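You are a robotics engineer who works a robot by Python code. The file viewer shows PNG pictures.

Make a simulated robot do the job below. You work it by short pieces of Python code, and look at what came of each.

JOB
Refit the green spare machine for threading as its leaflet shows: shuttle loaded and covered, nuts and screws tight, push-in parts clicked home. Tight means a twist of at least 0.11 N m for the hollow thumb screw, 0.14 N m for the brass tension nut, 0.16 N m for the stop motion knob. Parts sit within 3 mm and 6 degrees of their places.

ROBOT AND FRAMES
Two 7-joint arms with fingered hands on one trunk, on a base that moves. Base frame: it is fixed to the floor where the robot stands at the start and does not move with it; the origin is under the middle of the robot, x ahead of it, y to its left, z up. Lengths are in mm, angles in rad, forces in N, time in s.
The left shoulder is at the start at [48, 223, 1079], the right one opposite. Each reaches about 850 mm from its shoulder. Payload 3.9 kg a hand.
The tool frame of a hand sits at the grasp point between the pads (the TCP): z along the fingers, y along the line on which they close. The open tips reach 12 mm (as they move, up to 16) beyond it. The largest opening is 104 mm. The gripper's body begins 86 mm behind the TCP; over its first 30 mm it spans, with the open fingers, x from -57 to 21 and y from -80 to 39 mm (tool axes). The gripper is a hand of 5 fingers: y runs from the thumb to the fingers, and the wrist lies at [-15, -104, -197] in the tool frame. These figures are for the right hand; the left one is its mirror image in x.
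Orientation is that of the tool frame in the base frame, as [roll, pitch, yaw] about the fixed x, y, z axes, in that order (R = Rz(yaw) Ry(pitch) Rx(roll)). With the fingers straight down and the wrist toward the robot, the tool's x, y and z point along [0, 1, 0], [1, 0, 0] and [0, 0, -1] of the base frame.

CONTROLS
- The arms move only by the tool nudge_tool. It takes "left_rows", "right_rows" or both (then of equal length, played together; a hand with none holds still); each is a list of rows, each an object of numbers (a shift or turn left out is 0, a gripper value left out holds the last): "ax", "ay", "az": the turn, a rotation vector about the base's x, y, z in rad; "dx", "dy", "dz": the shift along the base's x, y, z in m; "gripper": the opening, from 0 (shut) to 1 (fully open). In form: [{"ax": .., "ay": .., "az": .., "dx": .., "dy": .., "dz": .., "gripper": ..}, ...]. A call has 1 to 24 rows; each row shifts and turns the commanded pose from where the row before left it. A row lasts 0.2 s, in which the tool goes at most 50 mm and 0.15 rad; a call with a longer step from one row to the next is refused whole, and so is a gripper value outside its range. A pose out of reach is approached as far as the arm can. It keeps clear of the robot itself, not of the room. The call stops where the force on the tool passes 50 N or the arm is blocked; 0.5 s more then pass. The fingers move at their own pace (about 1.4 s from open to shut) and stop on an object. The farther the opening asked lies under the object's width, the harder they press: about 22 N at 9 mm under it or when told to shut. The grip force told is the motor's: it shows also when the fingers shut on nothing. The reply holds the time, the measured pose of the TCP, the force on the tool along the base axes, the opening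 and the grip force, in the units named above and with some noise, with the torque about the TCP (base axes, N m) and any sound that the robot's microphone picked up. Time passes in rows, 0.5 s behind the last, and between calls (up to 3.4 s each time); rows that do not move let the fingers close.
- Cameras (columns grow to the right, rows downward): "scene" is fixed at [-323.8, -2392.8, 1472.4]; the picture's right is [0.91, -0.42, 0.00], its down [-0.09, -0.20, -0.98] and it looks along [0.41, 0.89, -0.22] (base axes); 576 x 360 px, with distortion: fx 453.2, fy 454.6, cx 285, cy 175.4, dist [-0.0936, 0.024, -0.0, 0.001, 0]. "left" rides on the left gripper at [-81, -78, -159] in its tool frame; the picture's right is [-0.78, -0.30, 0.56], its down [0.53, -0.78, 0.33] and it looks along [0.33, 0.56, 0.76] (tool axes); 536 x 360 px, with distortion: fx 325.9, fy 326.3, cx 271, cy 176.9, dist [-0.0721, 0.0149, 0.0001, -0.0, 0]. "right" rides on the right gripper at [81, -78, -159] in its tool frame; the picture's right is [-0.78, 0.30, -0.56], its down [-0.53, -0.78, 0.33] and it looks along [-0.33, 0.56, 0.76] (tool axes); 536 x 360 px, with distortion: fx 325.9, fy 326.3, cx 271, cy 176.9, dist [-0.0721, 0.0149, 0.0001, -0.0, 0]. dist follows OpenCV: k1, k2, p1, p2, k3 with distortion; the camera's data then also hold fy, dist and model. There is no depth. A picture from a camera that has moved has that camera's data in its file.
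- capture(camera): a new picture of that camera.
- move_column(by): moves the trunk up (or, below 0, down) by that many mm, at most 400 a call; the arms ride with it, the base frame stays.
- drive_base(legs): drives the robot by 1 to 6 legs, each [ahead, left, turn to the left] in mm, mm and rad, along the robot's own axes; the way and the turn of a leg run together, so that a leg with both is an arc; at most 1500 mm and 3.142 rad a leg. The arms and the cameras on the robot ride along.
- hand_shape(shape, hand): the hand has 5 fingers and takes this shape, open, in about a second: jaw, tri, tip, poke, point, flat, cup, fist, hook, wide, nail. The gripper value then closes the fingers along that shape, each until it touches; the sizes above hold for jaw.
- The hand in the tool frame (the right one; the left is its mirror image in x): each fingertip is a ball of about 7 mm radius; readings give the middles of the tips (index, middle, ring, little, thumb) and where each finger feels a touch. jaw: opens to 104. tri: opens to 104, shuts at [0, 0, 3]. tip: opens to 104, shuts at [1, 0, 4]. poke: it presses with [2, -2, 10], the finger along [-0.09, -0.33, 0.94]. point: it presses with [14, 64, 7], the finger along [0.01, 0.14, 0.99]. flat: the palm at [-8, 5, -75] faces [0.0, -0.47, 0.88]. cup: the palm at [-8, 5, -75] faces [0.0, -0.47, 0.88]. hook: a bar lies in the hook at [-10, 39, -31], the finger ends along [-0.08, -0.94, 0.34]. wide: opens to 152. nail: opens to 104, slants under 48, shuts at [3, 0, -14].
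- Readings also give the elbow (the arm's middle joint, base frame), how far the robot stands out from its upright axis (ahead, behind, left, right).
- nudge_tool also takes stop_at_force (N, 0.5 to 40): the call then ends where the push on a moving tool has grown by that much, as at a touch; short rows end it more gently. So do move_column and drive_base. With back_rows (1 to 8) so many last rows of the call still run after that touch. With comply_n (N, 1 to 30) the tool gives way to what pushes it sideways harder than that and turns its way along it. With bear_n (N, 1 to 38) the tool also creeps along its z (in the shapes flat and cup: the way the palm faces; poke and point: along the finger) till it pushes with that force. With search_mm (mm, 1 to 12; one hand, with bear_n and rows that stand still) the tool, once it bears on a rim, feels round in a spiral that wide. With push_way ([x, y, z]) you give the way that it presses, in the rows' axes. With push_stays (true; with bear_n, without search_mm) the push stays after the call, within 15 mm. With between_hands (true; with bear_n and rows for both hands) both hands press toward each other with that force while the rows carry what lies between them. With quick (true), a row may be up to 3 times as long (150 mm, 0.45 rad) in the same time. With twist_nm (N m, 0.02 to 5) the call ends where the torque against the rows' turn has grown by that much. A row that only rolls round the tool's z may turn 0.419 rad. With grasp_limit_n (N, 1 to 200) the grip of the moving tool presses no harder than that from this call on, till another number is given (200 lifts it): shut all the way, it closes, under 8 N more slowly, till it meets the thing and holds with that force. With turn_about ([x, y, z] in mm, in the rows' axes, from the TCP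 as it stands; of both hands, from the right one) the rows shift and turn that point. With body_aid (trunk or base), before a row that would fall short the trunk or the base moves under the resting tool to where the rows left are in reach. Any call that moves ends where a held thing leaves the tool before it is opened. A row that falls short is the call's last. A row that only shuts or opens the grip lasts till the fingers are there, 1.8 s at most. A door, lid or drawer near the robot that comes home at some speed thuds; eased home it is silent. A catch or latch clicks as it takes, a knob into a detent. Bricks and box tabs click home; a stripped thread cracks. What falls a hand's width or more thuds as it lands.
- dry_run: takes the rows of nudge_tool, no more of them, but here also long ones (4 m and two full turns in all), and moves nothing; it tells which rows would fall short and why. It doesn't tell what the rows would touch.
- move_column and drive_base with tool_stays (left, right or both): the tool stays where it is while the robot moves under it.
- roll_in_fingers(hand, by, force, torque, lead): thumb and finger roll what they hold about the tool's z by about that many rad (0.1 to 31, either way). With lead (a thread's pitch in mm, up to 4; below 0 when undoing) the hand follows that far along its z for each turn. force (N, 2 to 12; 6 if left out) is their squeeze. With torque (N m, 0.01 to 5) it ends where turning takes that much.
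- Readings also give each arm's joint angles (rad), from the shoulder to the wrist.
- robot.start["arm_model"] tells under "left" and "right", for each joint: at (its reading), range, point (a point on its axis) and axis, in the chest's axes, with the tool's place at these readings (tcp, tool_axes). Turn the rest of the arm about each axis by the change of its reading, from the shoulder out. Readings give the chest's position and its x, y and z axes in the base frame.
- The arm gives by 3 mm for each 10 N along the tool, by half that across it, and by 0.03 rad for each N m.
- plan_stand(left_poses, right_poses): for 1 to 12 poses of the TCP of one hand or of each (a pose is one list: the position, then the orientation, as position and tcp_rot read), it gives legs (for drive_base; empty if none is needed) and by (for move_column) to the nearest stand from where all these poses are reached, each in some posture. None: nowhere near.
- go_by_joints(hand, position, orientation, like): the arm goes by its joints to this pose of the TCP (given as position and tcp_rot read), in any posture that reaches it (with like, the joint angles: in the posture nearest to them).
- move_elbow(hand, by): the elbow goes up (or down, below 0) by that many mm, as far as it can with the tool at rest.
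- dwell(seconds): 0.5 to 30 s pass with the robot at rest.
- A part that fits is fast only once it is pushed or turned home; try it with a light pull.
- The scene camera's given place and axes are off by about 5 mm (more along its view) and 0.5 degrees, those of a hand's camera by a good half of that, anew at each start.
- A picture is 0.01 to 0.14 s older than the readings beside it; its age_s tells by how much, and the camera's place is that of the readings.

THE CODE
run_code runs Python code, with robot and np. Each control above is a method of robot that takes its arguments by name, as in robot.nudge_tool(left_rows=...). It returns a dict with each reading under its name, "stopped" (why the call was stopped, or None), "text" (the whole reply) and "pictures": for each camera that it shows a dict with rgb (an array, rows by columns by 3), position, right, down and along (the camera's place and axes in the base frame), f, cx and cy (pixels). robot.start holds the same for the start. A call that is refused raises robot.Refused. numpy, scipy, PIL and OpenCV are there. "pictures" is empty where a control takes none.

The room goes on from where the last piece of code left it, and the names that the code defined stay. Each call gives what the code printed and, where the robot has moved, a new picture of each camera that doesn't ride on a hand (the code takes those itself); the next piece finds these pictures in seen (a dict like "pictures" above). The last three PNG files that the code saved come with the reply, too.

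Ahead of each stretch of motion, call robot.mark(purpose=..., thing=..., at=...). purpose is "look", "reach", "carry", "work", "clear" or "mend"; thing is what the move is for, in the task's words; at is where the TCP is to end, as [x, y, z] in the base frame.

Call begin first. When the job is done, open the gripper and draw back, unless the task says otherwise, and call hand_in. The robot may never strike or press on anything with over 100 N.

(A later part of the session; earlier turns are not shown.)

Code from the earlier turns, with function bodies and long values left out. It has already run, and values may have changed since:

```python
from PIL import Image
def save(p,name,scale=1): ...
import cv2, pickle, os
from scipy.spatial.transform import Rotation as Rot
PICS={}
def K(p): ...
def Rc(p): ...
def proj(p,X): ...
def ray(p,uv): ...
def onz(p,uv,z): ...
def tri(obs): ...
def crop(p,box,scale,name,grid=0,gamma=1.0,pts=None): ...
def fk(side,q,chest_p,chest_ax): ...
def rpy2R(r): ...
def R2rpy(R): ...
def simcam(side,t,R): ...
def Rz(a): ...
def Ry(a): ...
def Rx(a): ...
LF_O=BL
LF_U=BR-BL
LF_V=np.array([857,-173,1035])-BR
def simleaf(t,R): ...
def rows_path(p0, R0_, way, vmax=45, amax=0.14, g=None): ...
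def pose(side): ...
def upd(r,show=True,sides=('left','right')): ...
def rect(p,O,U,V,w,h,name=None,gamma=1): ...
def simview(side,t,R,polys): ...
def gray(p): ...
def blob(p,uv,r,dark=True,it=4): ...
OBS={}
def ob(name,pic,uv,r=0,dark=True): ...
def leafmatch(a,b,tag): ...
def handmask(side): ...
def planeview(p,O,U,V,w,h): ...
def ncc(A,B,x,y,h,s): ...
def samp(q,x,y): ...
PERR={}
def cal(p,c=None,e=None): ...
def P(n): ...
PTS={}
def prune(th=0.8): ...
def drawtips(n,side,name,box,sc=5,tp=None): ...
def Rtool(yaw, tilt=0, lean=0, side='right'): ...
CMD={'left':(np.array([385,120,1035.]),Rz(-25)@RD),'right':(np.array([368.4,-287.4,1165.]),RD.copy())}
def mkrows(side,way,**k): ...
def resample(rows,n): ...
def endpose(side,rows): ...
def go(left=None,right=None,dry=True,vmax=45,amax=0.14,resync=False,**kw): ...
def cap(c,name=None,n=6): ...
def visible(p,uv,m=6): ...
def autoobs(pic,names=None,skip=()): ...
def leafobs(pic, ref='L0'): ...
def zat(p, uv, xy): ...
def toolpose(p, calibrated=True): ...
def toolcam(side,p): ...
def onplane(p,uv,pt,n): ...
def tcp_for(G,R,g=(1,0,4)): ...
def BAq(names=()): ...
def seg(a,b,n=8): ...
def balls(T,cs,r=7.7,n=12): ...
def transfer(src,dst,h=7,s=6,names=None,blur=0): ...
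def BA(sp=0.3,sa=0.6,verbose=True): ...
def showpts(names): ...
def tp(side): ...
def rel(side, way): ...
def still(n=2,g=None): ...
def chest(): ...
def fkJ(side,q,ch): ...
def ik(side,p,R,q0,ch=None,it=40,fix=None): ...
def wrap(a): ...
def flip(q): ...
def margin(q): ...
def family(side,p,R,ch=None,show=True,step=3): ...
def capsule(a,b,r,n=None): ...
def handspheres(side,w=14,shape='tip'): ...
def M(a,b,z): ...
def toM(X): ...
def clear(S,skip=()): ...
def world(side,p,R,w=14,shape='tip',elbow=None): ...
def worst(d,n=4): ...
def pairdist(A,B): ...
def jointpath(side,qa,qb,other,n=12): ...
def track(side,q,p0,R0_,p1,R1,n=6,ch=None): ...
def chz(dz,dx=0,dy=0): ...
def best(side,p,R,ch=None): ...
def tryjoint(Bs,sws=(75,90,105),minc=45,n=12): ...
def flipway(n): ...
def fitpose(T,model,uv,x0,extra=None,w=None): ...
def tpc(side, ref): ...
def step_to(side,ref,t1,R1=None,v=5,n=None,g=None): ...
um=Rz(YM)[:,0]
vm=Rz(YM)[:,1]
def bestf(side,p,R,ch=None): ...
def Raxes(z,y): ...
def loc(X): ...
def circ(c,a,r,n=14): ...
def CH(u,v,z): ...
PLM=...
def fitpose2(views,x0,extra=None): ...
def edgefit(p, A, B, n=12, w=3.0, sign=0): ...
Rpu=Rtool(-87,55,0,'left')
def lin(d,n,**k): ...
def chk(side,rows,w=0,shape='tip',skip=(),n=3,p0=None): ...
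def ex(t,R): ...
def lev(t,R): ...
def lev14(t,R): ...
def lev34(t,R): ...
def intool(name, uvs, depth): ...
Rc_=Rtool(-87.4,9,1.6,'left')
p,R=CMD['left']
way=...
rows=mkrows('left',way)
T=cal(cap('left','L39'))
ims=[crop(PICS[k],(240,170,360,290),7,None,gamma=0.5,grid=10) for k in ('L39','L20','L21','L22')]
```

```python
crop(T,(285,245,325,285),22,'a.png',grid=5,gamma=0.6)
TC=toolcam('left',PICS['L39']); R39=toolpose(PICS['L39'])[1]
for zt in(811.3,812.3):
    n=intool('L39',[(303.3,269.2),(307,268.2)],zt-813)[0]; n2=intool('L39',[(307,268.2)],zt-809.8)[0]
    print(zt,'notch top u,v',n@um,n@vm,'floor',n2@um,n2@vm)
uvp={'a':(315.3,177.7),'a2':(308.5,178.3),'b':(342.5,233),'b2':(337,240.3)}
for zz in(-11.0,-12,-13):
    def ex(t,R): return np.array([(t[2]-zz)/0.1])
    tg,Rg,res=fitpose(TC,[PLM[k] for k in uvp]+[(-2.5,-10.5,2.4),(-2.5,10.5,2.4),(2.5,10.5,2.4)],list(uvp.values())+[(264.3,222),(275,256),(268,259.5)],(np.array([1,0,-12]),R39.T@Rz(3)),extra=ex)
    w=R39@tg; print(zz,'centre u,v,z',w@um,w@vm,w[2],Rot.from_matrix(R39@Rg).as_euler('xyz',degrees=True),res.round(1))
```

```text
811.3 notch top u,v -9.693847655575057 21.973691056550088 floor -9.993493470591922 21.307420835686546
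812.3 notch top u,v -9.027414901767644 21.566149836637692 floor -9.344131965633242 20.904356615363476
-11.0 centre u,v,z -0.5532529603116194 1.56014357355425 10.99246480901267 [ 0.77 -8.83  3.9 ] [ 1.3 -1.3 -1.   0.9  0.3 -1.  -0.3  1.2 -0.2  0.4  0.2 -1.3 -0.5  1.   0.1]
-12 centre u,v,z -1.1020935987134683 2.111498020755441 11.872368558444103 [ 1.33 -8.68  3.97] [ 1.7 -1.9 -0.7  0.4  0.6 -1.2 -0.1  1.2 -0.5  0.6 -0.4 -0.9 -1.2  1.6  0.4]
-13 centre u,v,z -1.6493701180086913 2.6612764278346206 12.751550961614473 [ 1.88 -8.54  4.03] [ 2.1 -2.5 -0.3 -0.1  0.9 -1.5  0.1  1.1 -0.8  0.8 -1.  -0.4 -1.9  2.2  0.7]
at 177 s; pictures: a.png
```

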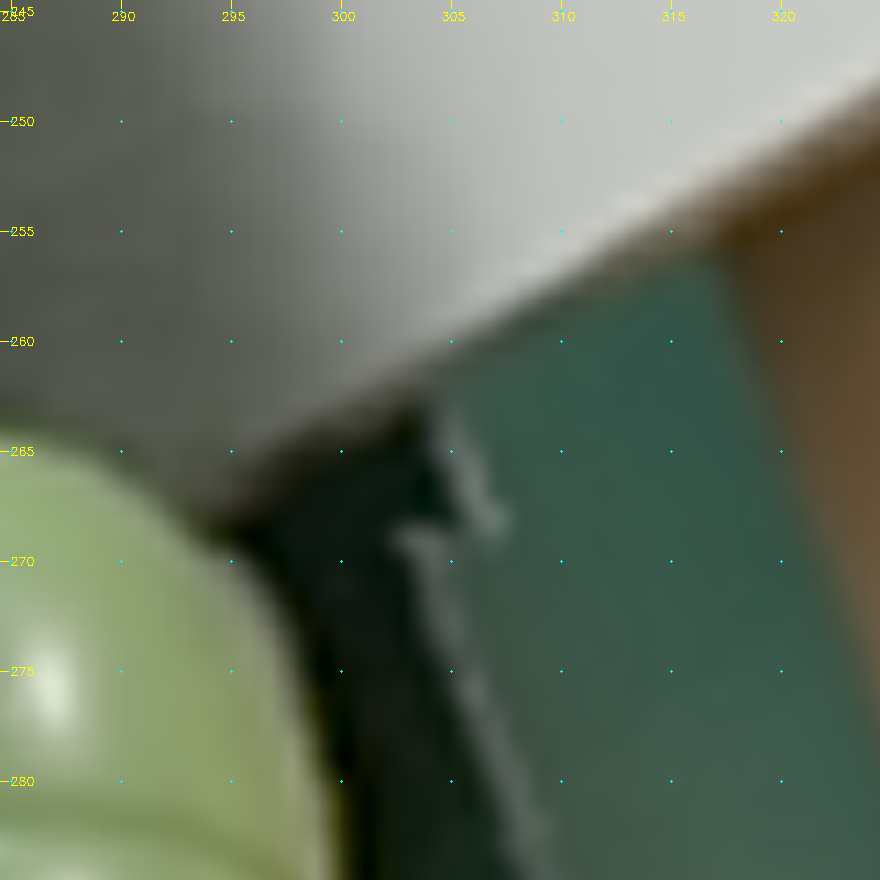

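```python
rows=[dict(lin(um*-0.8+vm*(-0.2)+[0,0,-1.5],1)[0],az=-0.013)]+lin([0,0,-7],7)
r=go(left=rows,stop_at_force=2.5)
cap('left','L40')
robot.mark(purpose='clear',thing='second slide plate',at=[392,-361,822])
r=go(left=still(3,0.44)+lin([0,0,13],2)+still(1))
T=cal(cap('left','L41')); print(loc(toolpose(PICS['L41'])[0]))
ims=[crop(PICS[k],(225,170,365,310),6,None,gamma=0.5,grid=10) for k in ('L40','L41','L22')]
Image.fromarray(np.hstack(ims[1:])).save('a.png')
crop(cap('right','R35'),(270,0,390,120),7,'b.png',gamma=0.7)
```

```text
t 178.7 stopped: stopped in row 7 (left hand): the force on the tool changed by as much as was asked; the commanded pose now lies on the row's line, as far along as the tool got
  left [393.7, -359.3, 806.7] [3.111, -0.155, 0.03] F [-0.2, -0.5, 0.9] T [0.02, 0.02, -0.01] w 32.9 gf 5.0
   tips [-2.5, 22.7, -13.9] [-2.6, -26.4, -14.9] elbow [323.3, 44.6, 938.5] q [1.213, 0.407, -1.292, 1.974, 1.1, -1.114, -0.124] err [0. 0. 0.]
   > left_touch: [[1.9, 19.1, -8.2], -, -, -, [-2.5, -20.7, -8.2]]
   > stopped in row 7 (left hand): the force on the tool changed by as much as was asked; the commanded pose now lies on the row's line, as far along as the tool got
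t 181.2 stopped: None
  left [392.0, -361.7, 819.4] [3.11, -0.155, 0.03] F [0.2, 0.0, 0.3] T [0.04, -0.01, 0.02] w 44.4 gf 0.1
   tips [-0.7, 30.6, -13.8] [-0.2, -30.6, -14.8] elbow [327.0, 41.2, 943.3] q [1.234, 0.4, -1.276, 1.983, 1.121, -1.134, -0.112] err [-1.7 -2.4 -0.3]
[[-10.31  -2.8    8.66]]
at 181 s; pictures: scene, a.png, b.png
```

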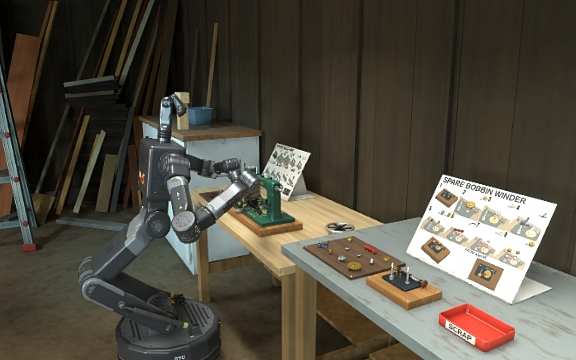

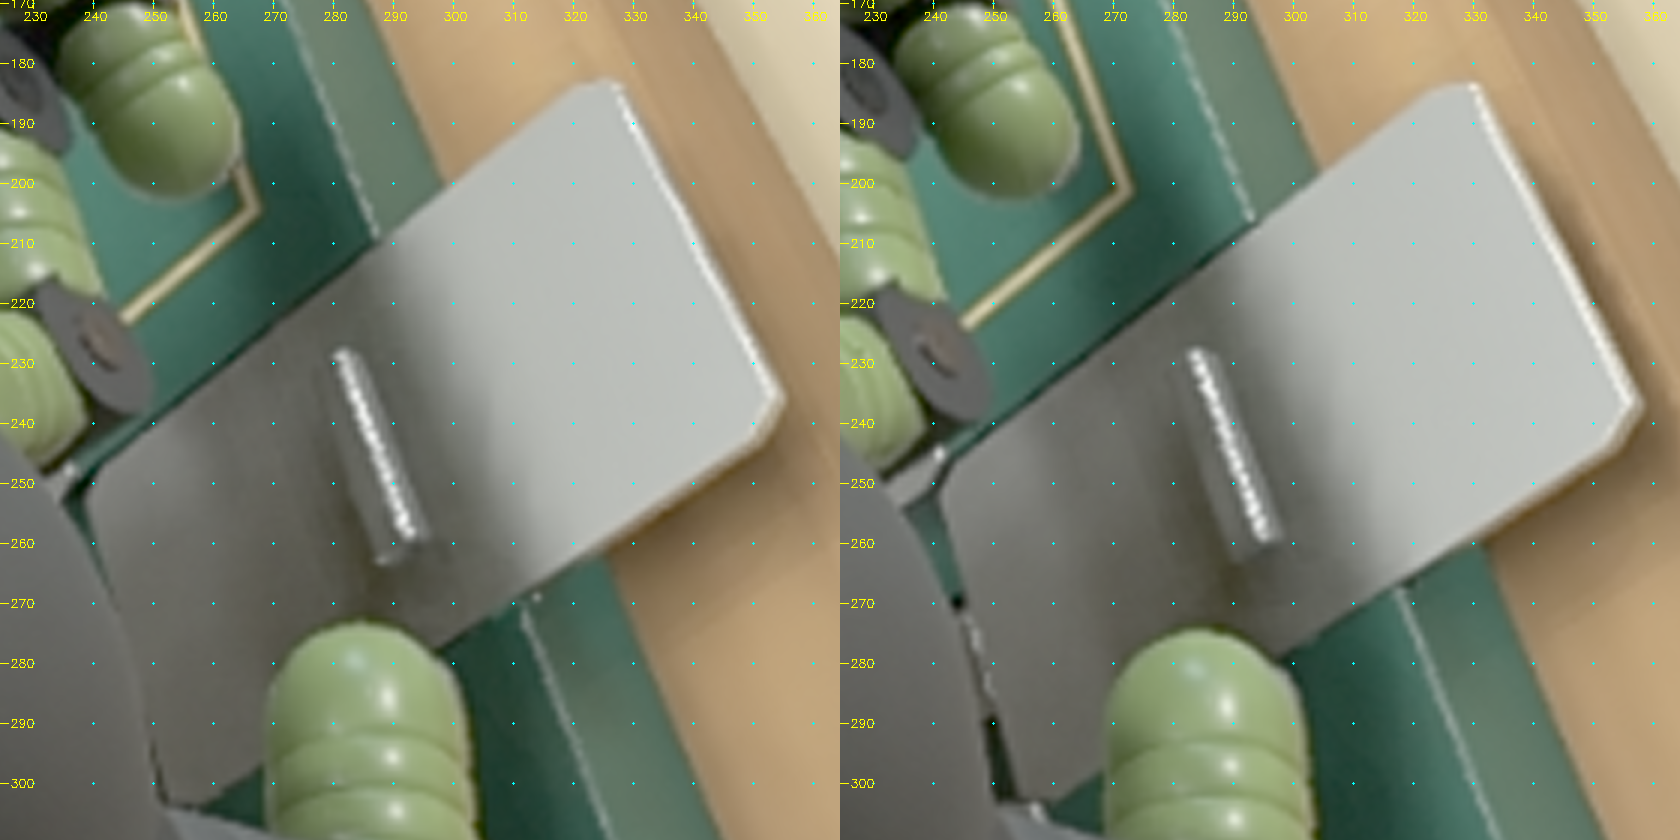

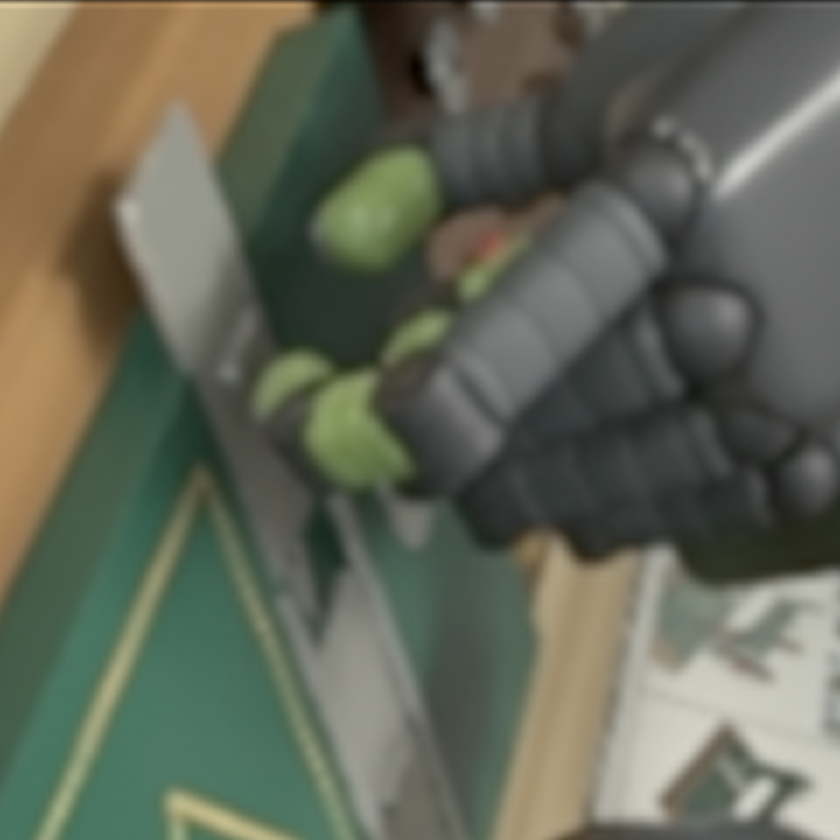

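```python
robot.mark(purpose='reach',thing='second slide plate',at=[381,-362,824])
Rm=Rtool(-87,28,0,'left')
rows=mkrows('left',[(CH(-16,-1.5,33),Rm)])
if chk('left',rows,w=104,shape='tip'):
    r=go(left=rows)
    r=upd(robot.hand_shape(shape='tip',hand='left'),sides=('left',))
    rows=mkrows('left',[(CH(-19,-1.5,30),Rtool(-87,42,0,'left'),0.03),(CH(-21.5,-1.5,19),Rpu,0.03,3.5)])+still(2,0.03)
    if chk('left',rows,w=3):
        r=go(left=rows,grasp_limit_n=12)
        T=cal(cap('left','L42')); print(loc(toolpose(PICS['L42'])[0]))
        ims=[crop(PICS[k],(250,170,370,310),6,None,gamma=0.5,grid=10) for k in ('L42','L26')]
        Image.fromarray(np.hstack(ims)).save('a.png')
        crop(cap('right','R36'),(270,0,390,120),7,'b.png',gamma=0.7)
```

```text
3 rows; least clearance [('bed', (2, 1)), ('wood', (18, 1)), ('arm', (25, 1)), ('head', (28, 1)), ('table', (44, 1))]
every row is in reach
t 182.3 stopped: None
  left [384.5, -364.1, 842.2] [-3.141, -0.491, 0.051] F [-0.9, 0.1, -0.3] T [0.02, -0.02, -0.05] w 44.4 gf 0.0
   tips [-0.7, 30.6, -13.8] [-0.2, -30.6, -14.8] elbow [333.9, 30.8, 950.7] q [1.262, 0.361, -1.363, 2.199, 0.696, -1.274, 0.077] err [-1.6  -2.37 -0.37]
t 183.2 stopped: None
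  left [385.6, -363.0, 842.3] [-3.141, -0.49, 0.053] F [0.6, 0.1, 0.1] T [0.01, -0.01, -0.02] w 98.5 gf 0.1
8 rows; least clearance [('bed', (6, 8)), ('wood', (22, 8)), ('table', (48, 8)), ('arm', (49, 1)), ('head', (50, 1))]
every row is in reach
t 185.3 stopped: None
  left [379.5, -361.2, 829.1] [-3.137, -0.96, 0.055] F [-0.7, 0.1, 0.6] T [-0.01, -0.03, -0.01] w 42.6 gf 0.0
   tips [-0.5, 26.8, 3.2] [-0.2, -28.7, 2.7] elbow [316.7, 19.0, 914.4] q [1.148, 0.328, -1.63, 2.313, -0.021, -1.388, 0.099] err [-1.11  0.82  0.53]
   > left_mean force: [0.06, 0.53, -0.46]
   > right_mean force: [-0.11, -0.06, 0.2]
[[-23.09  -2.48  18.37]]
at 186 s; pictures: scene, a.png, b.png
```

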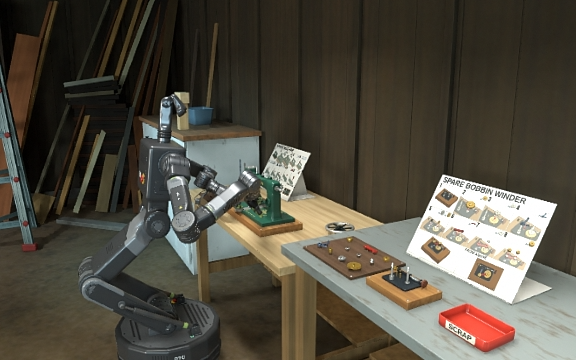

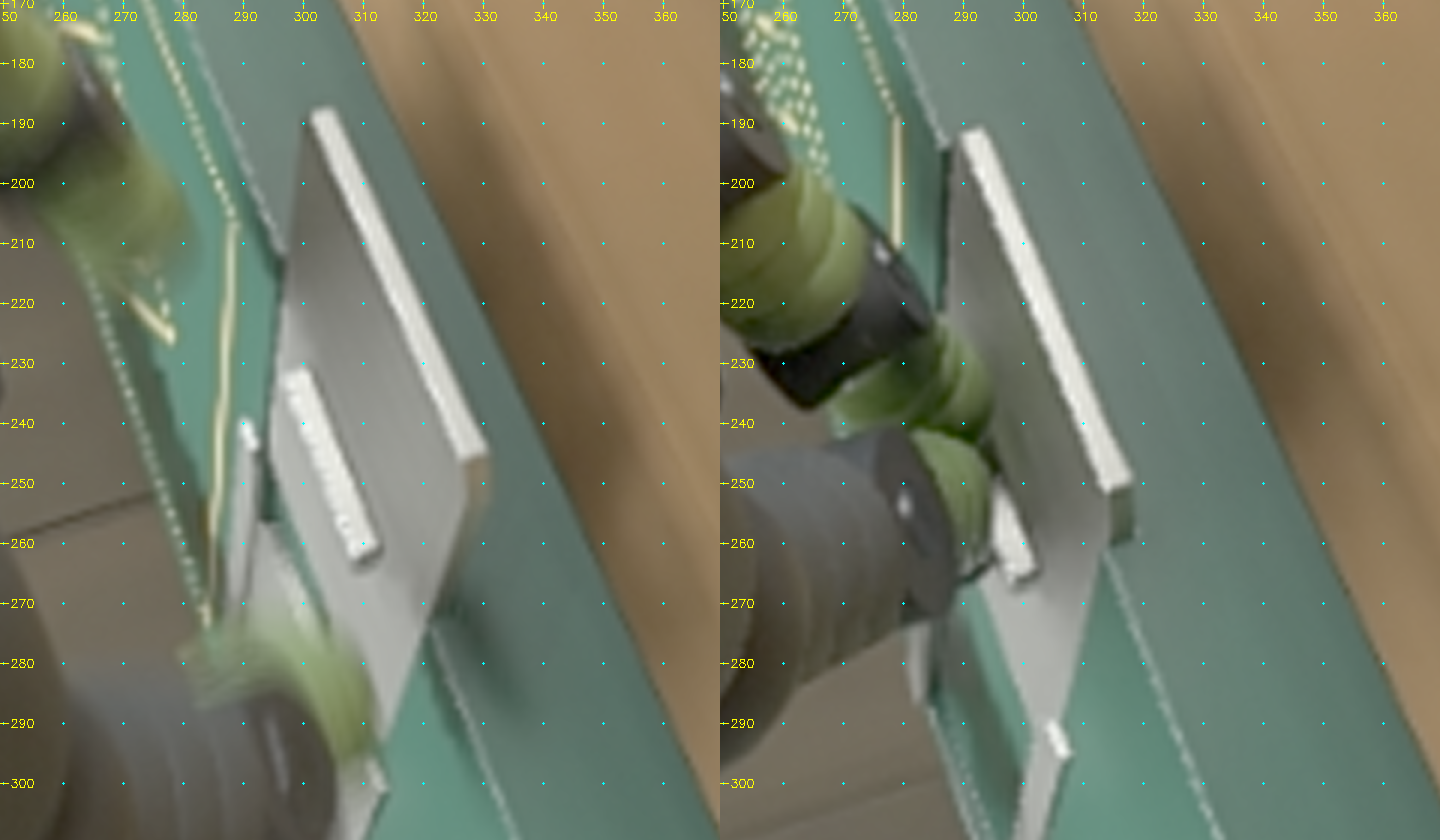

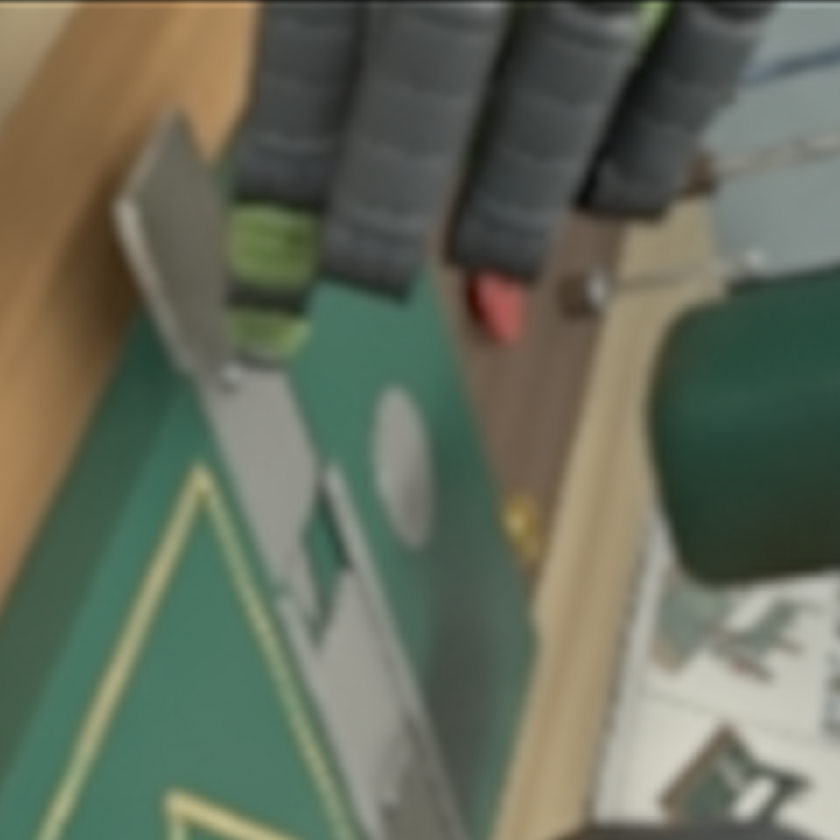

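```python
robot.mark(purpose='work',thing='second slide plate',at=[420,-359,822])
r=go(left=lin(um*3.5+[0,0,-5.8],2)+lin(um*6+[0,0,-1.6],3)+lin(um*10,4),stop_at_force=4)
T=cal(cap('left','L43')); print(loc(toolpose(PICS['L43'])[0]))
ims=[crop(PICS[k],(250,170,370,310),6,None,gamma=0.5,grid=10) for k in ('L43','L26')]
Image.fromarray(np.hstack(ims)).save('a.png')
crop(cap('right','R37'),(270,0,390,120),7,'b.png',gamma=0.7)
```

```text
t 188.6 stopped: None
  left [399.2, -362.7, 821.8] [-3.137, -0.96, 0.055] F [-0.4, 0.3, 0.3] T [-0.02, -0.01, 0.01] w 3.3 gf 0.1
   tips [-0.5, 9.0, 4.2] [0.2, -9.7, 2.3] elbow [319.2, 27.1, 917.5] q [1.168, 0.353, -1.628, 2.26, -0.003, -1.312, 0.106] err [-0.88 -1.7   0.63]
   > left_touch: [[-4.2, 10.7, 13.1], -, -, -, [0.4, -13.8, 11.2]]
[[-3.81 -3.31 11.03]]
at 189 s; pictures: scene, a.png, b.png
```

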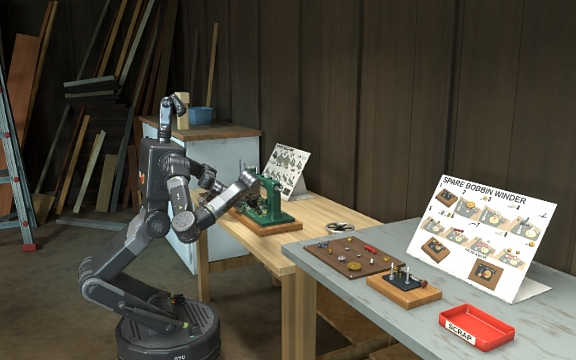

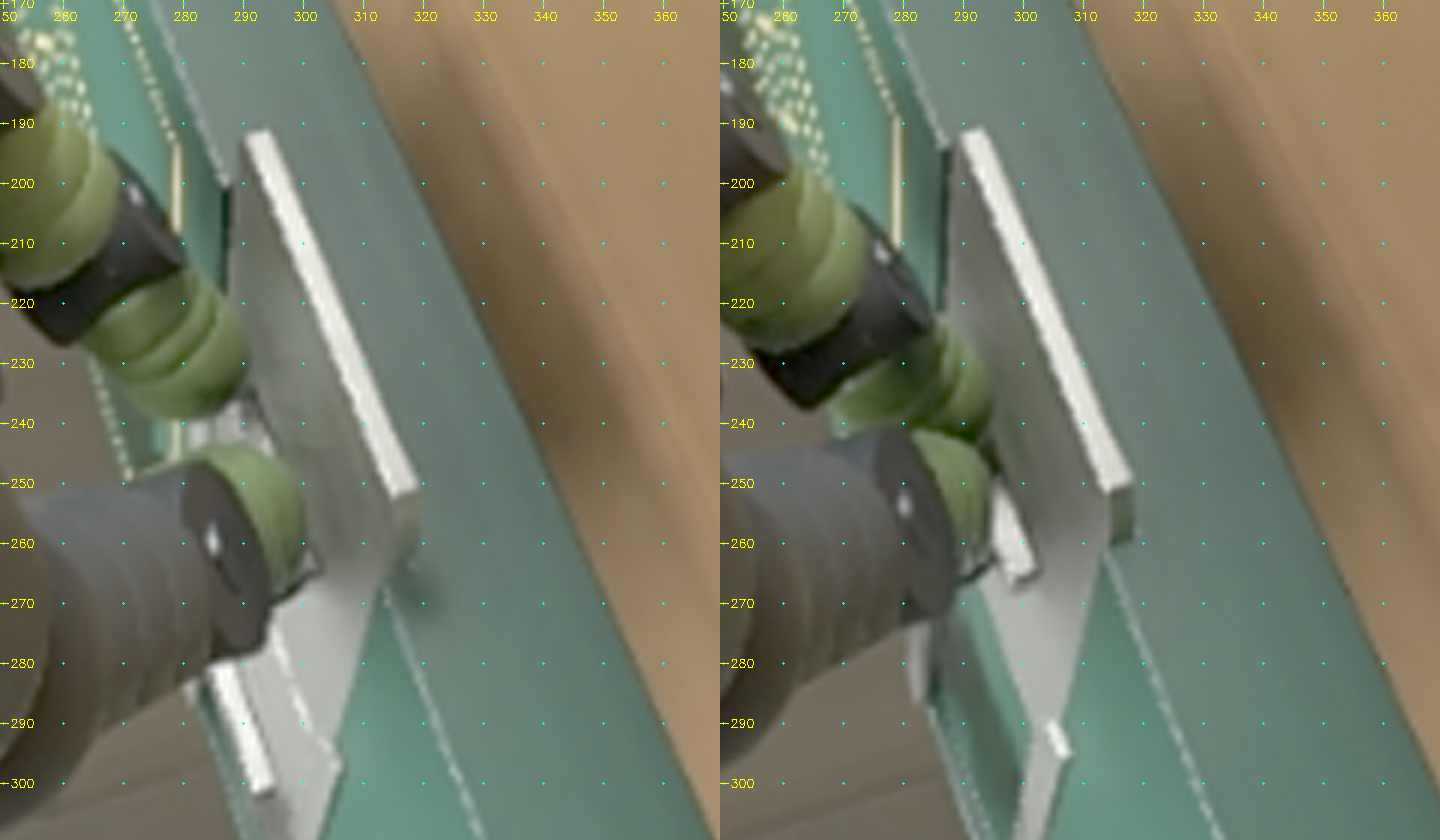

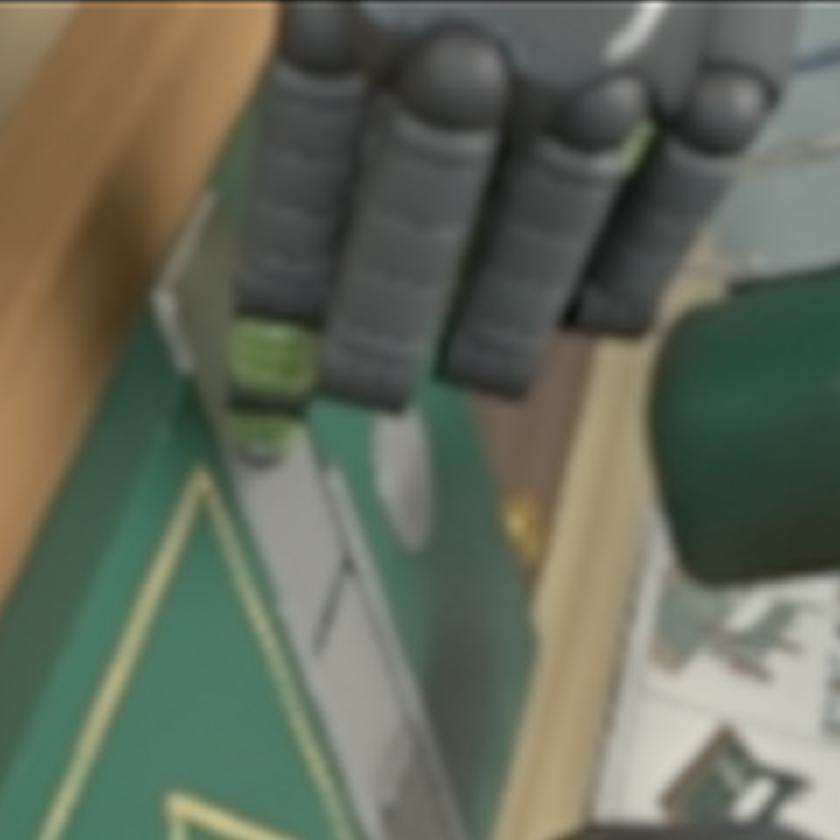

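```python
r=go(left=lin(um*24,16),stop_at_force=3.5)
T=cal(cap('left','L44')); print(loc(toolpose(PICS['L44'])[0]))
crop(T,(250,150,370,310),6,'a.png',gamma=0.5,grid=10)
crop(cap('right','R38'),(270,20,390,140),7,'b.png',gamma=0.7)
```

```text
t 192.3 stopped: stopped in row 16 (left hand): the force on the tool changed by as much as was asked; the commanded pose now lies on the row's line, as far along as the tool got
  left [418.4, -362.7, 822.4] [-3.137, -0.961, 0.053] F [-1.3, -0.6, 2.2] T [0.0, 0.03, 0.0] w 2.4 gf 0.0
   tips [-0.5, 9.0, 4.2] [0.1, -9.3, 3.8] elbow [321.2, 30.0, 925.7] q [1.185, 0.368, -1.607, 2.213, 0.03, -1.248, 0.093] err [0. 0. 0.]
   > left_touch: [[-4.6, 11.7, 13.0], -, -, -, [0.0, -12.6, 11.7]]
   > stopped in row 16 (left hand): the force on the tool changed by as much as was asked; the commanded pose now lies on the row's line, as far along as the tool got
[[17.55 -3.91 10.49]]
at 192 s; pictures: scene, a.png, b.png
```

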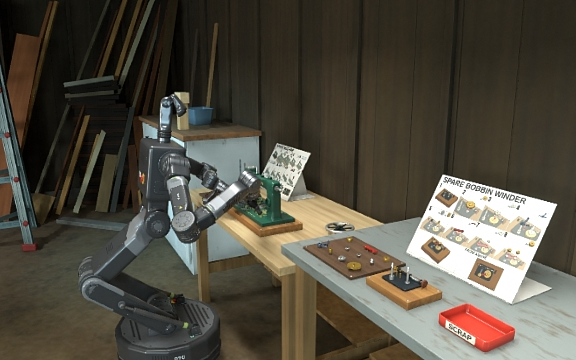

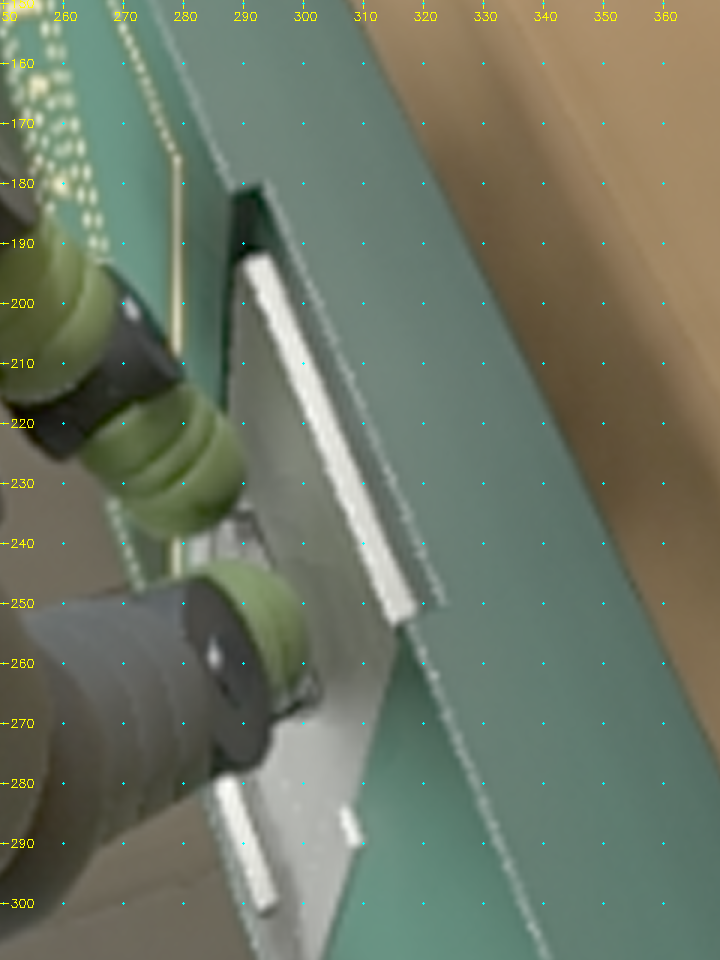

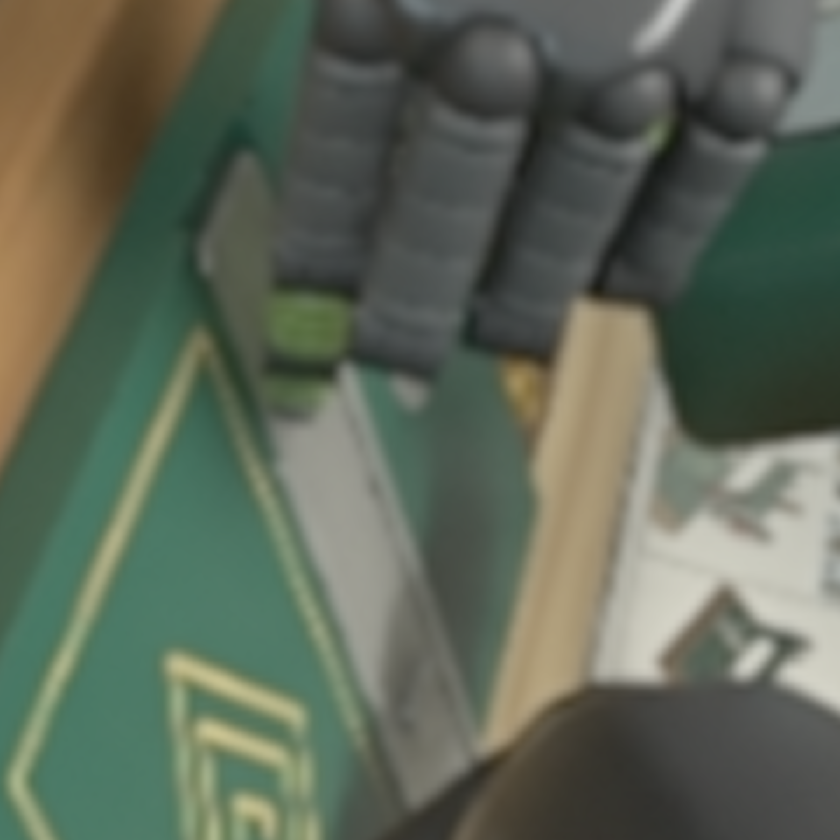

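```python
a=intool('L44',[(318.5,251.5),(323.5,250),(294,191.5),(293,180)],821.5-809.8); print(a@um)
# which stored pictures show the bars, the head top and the leaflet
def seenby(X,mind=60):
    out=[]
    for k,p in PICS.items():
        q=cal(p); d=(np.array(X)-q['position'])@q['along']
        if d<mind: continue
        uv=proj(q,X)[0]
        if 10<uv[0]<526 and 10<uv[1]<350 and (p['cam']=='scene' or visible(q,uv)): out.append((k,int(d),uv.round(0).astype(int).tolist()))
    return sorted(out,key=lambda x:x[1])
print('bars',seenby([566,125,900])[:10]); print('head',seenby([465,-294,1007])[:12]); print('leaf',seenby([800,20,900])[:8])
print(LF_O,LF_U,LF_V); print({k:v.round(1).tolist() for k,v in PTS.items() if not k.startswith(('lf','f','t'))})
```

```text
[-28.39 -37.88 -29.16 -36.52]
bars [('R13', 303, [519, 77]), ('R12', 331, [485, 92]), ('R8', 534, [422, 43]), ('R10', 542, [410, 37]), ('R9', 545, [406, 39]), ('R19', 556, [420, 57]), ('R18', 566, [420, 64]), ('R11', 573, [392, 54]), ('R17', 589, [393, 67]), ('R20', 596, [401, 73])]
head [('R7', 309, [236, 157]), ('R0', 365, [216, 193]), ('R1', 365, [216, 193]), ('R2', 365, [216, 193]), ('R21', 403, [472, 48]), ('R22', 404, [471, 46]), ('R23', 404, [471, 46]), ('R24', 404, [471, 47]), ('R25', 404, [471, 47]), ('R33', 404, [472, 47]), ('R34', 404, [472, 46]), ('R35', 404, [472, 46])]
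leaf [('R5', 282, [490, 63]), ('L2', 299, [339, 233]), ('R4', 302, [453, 72]), ('R4b', 302, [454, 72]), ('R3', 428, [353, 48]), ('R3b', 429, [353, 48]), ('R6', 463, [169, 143]), ('L0', 544, [309, 143])]
[697.46 229.68 777.  ] [  19.17 -410.39    0.  ] [140.37   7.71 258.  ]
{'rivFR': [614.2, -154.4, 770.3], 'rivFL': [598.2, 186.9, 769.3], 'nut': [578.9, -117.9, 782.7], 'disc1': [455.4, -70.2, 781.3], 'disc2': [452.5, -10.3, 781.4], 'spool': [391.8, -126.0, 810.4], 'pintop': [575.1, 24.7, 836.1], 'shtip': [586.2, -62.7, 781.5], 'matFR': [623.6, -161.6, 770.4], 'rivNR': [333.2, -167.6, 770.5], 'studtop': [468.1, -364.5, 1022.0], 'headFR': [444.4, -316.8, 1005.9], 'bedFL': [376.7, -240.1, 811.8], 'bedFR': [396.1, -608.5, 812.9], 'wrivFR': [380.8, -628.9, 794.5], 'bar1top': [569.9, 91.4, 949.1], 'leafBR': [724.9, -178.4, 763.1], 'shTL': [560.1, -13.0, 782.5], 'shTR': [549.6, -20.3, 782.2], 'gFL': [398.9, -392.3, 812.7], 'dF': [428.1, -448.4, 813.5], 'dL': [471.0, -410.1, 813.6], 'dR': [474.6, -482.3, 813.3], 'dC': [472.3, -445.9, 813.6], 'pkTip': [460.3, -356.3, 808.6], 'pkL': [401.8, -352.3, 809.2], 'pkR': [402.2, -366.5, 809.9], 'holeP': [476.2, -293.3, 1006.7], 'holeN': [454.0, -294.3, 1006.5], 'headFL': [442.7, -273.3, 1005.1], 'wrivFL': [362.1, -221.7, 793.9], 'pkSR': [443.9, -364.2, 808.9], 'bob': [360.2, -79.6, 803.6], 'rivNL': [317.1, 174.1, 770.8], 'cavFL': [438.8, -352.0, 807.3], 'lipRo': [433.8, -382.1, 812.9], 'lipLo': [432.2, -332.7, 812.9], 'chR': [385.5, -380.1, 811.9], 'chL': [383.2, -339.5, 811.6], 'p1a': [334.1, 51.2, 781.0], 'p1b': [332.0, 86.5, 781.8], 'p2a': [330.9, 120.9, 780.1], 'p1a2': [338.2, 49.3, 781.4], 'p1b2': [336.5, 89.0, 782.1], 'p2a2': [334.9, 118.9, 780.2], 'p2b': [328.9, 156.7, 781.1], 'p2c': [410.6, 125.5, 781.4], 'gFR': [403.9, -505.2, 812.4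]}
at 192 s; pictures: none, as the robot has not moved
```

```python
def rect(name,W=1640,H=1180):
    q=P(name); u,v=np.meshgrid((np.arange(W)+.5)/W,1-(np.arange(H)+.5)/H)
    X=LF_O+u[...,None]*LF_U+v[...,None]*LF_V
    uv=proj(q,X.reshape(-1,3)).reshape(H,W,2).astype(np.float32)
    return np.clip(cv2.remap(np.clip(q['rgb'],0,255).astype(np.float32),uv[...,0],uv[...,1],cv2.INTER_CUBIC),0,255).astype(np.uint8)
Image.fromarray(rect('L2')).save('a.png')
ims=[crop(PICS[k],(0,0,536,360),1.7,None) for k in ('L1','L2','R3','R4')]
Image.fromarray(np.vstack([np.hstack(ims[:2]),np.hstack(ims[2:])])).save('b.png')
crop(PICS['R7'],(196,117,296,197),10,'c.png',gamma=0.7)
```

```text
at 192 s; pictures: a.png, b.png, c.png
```

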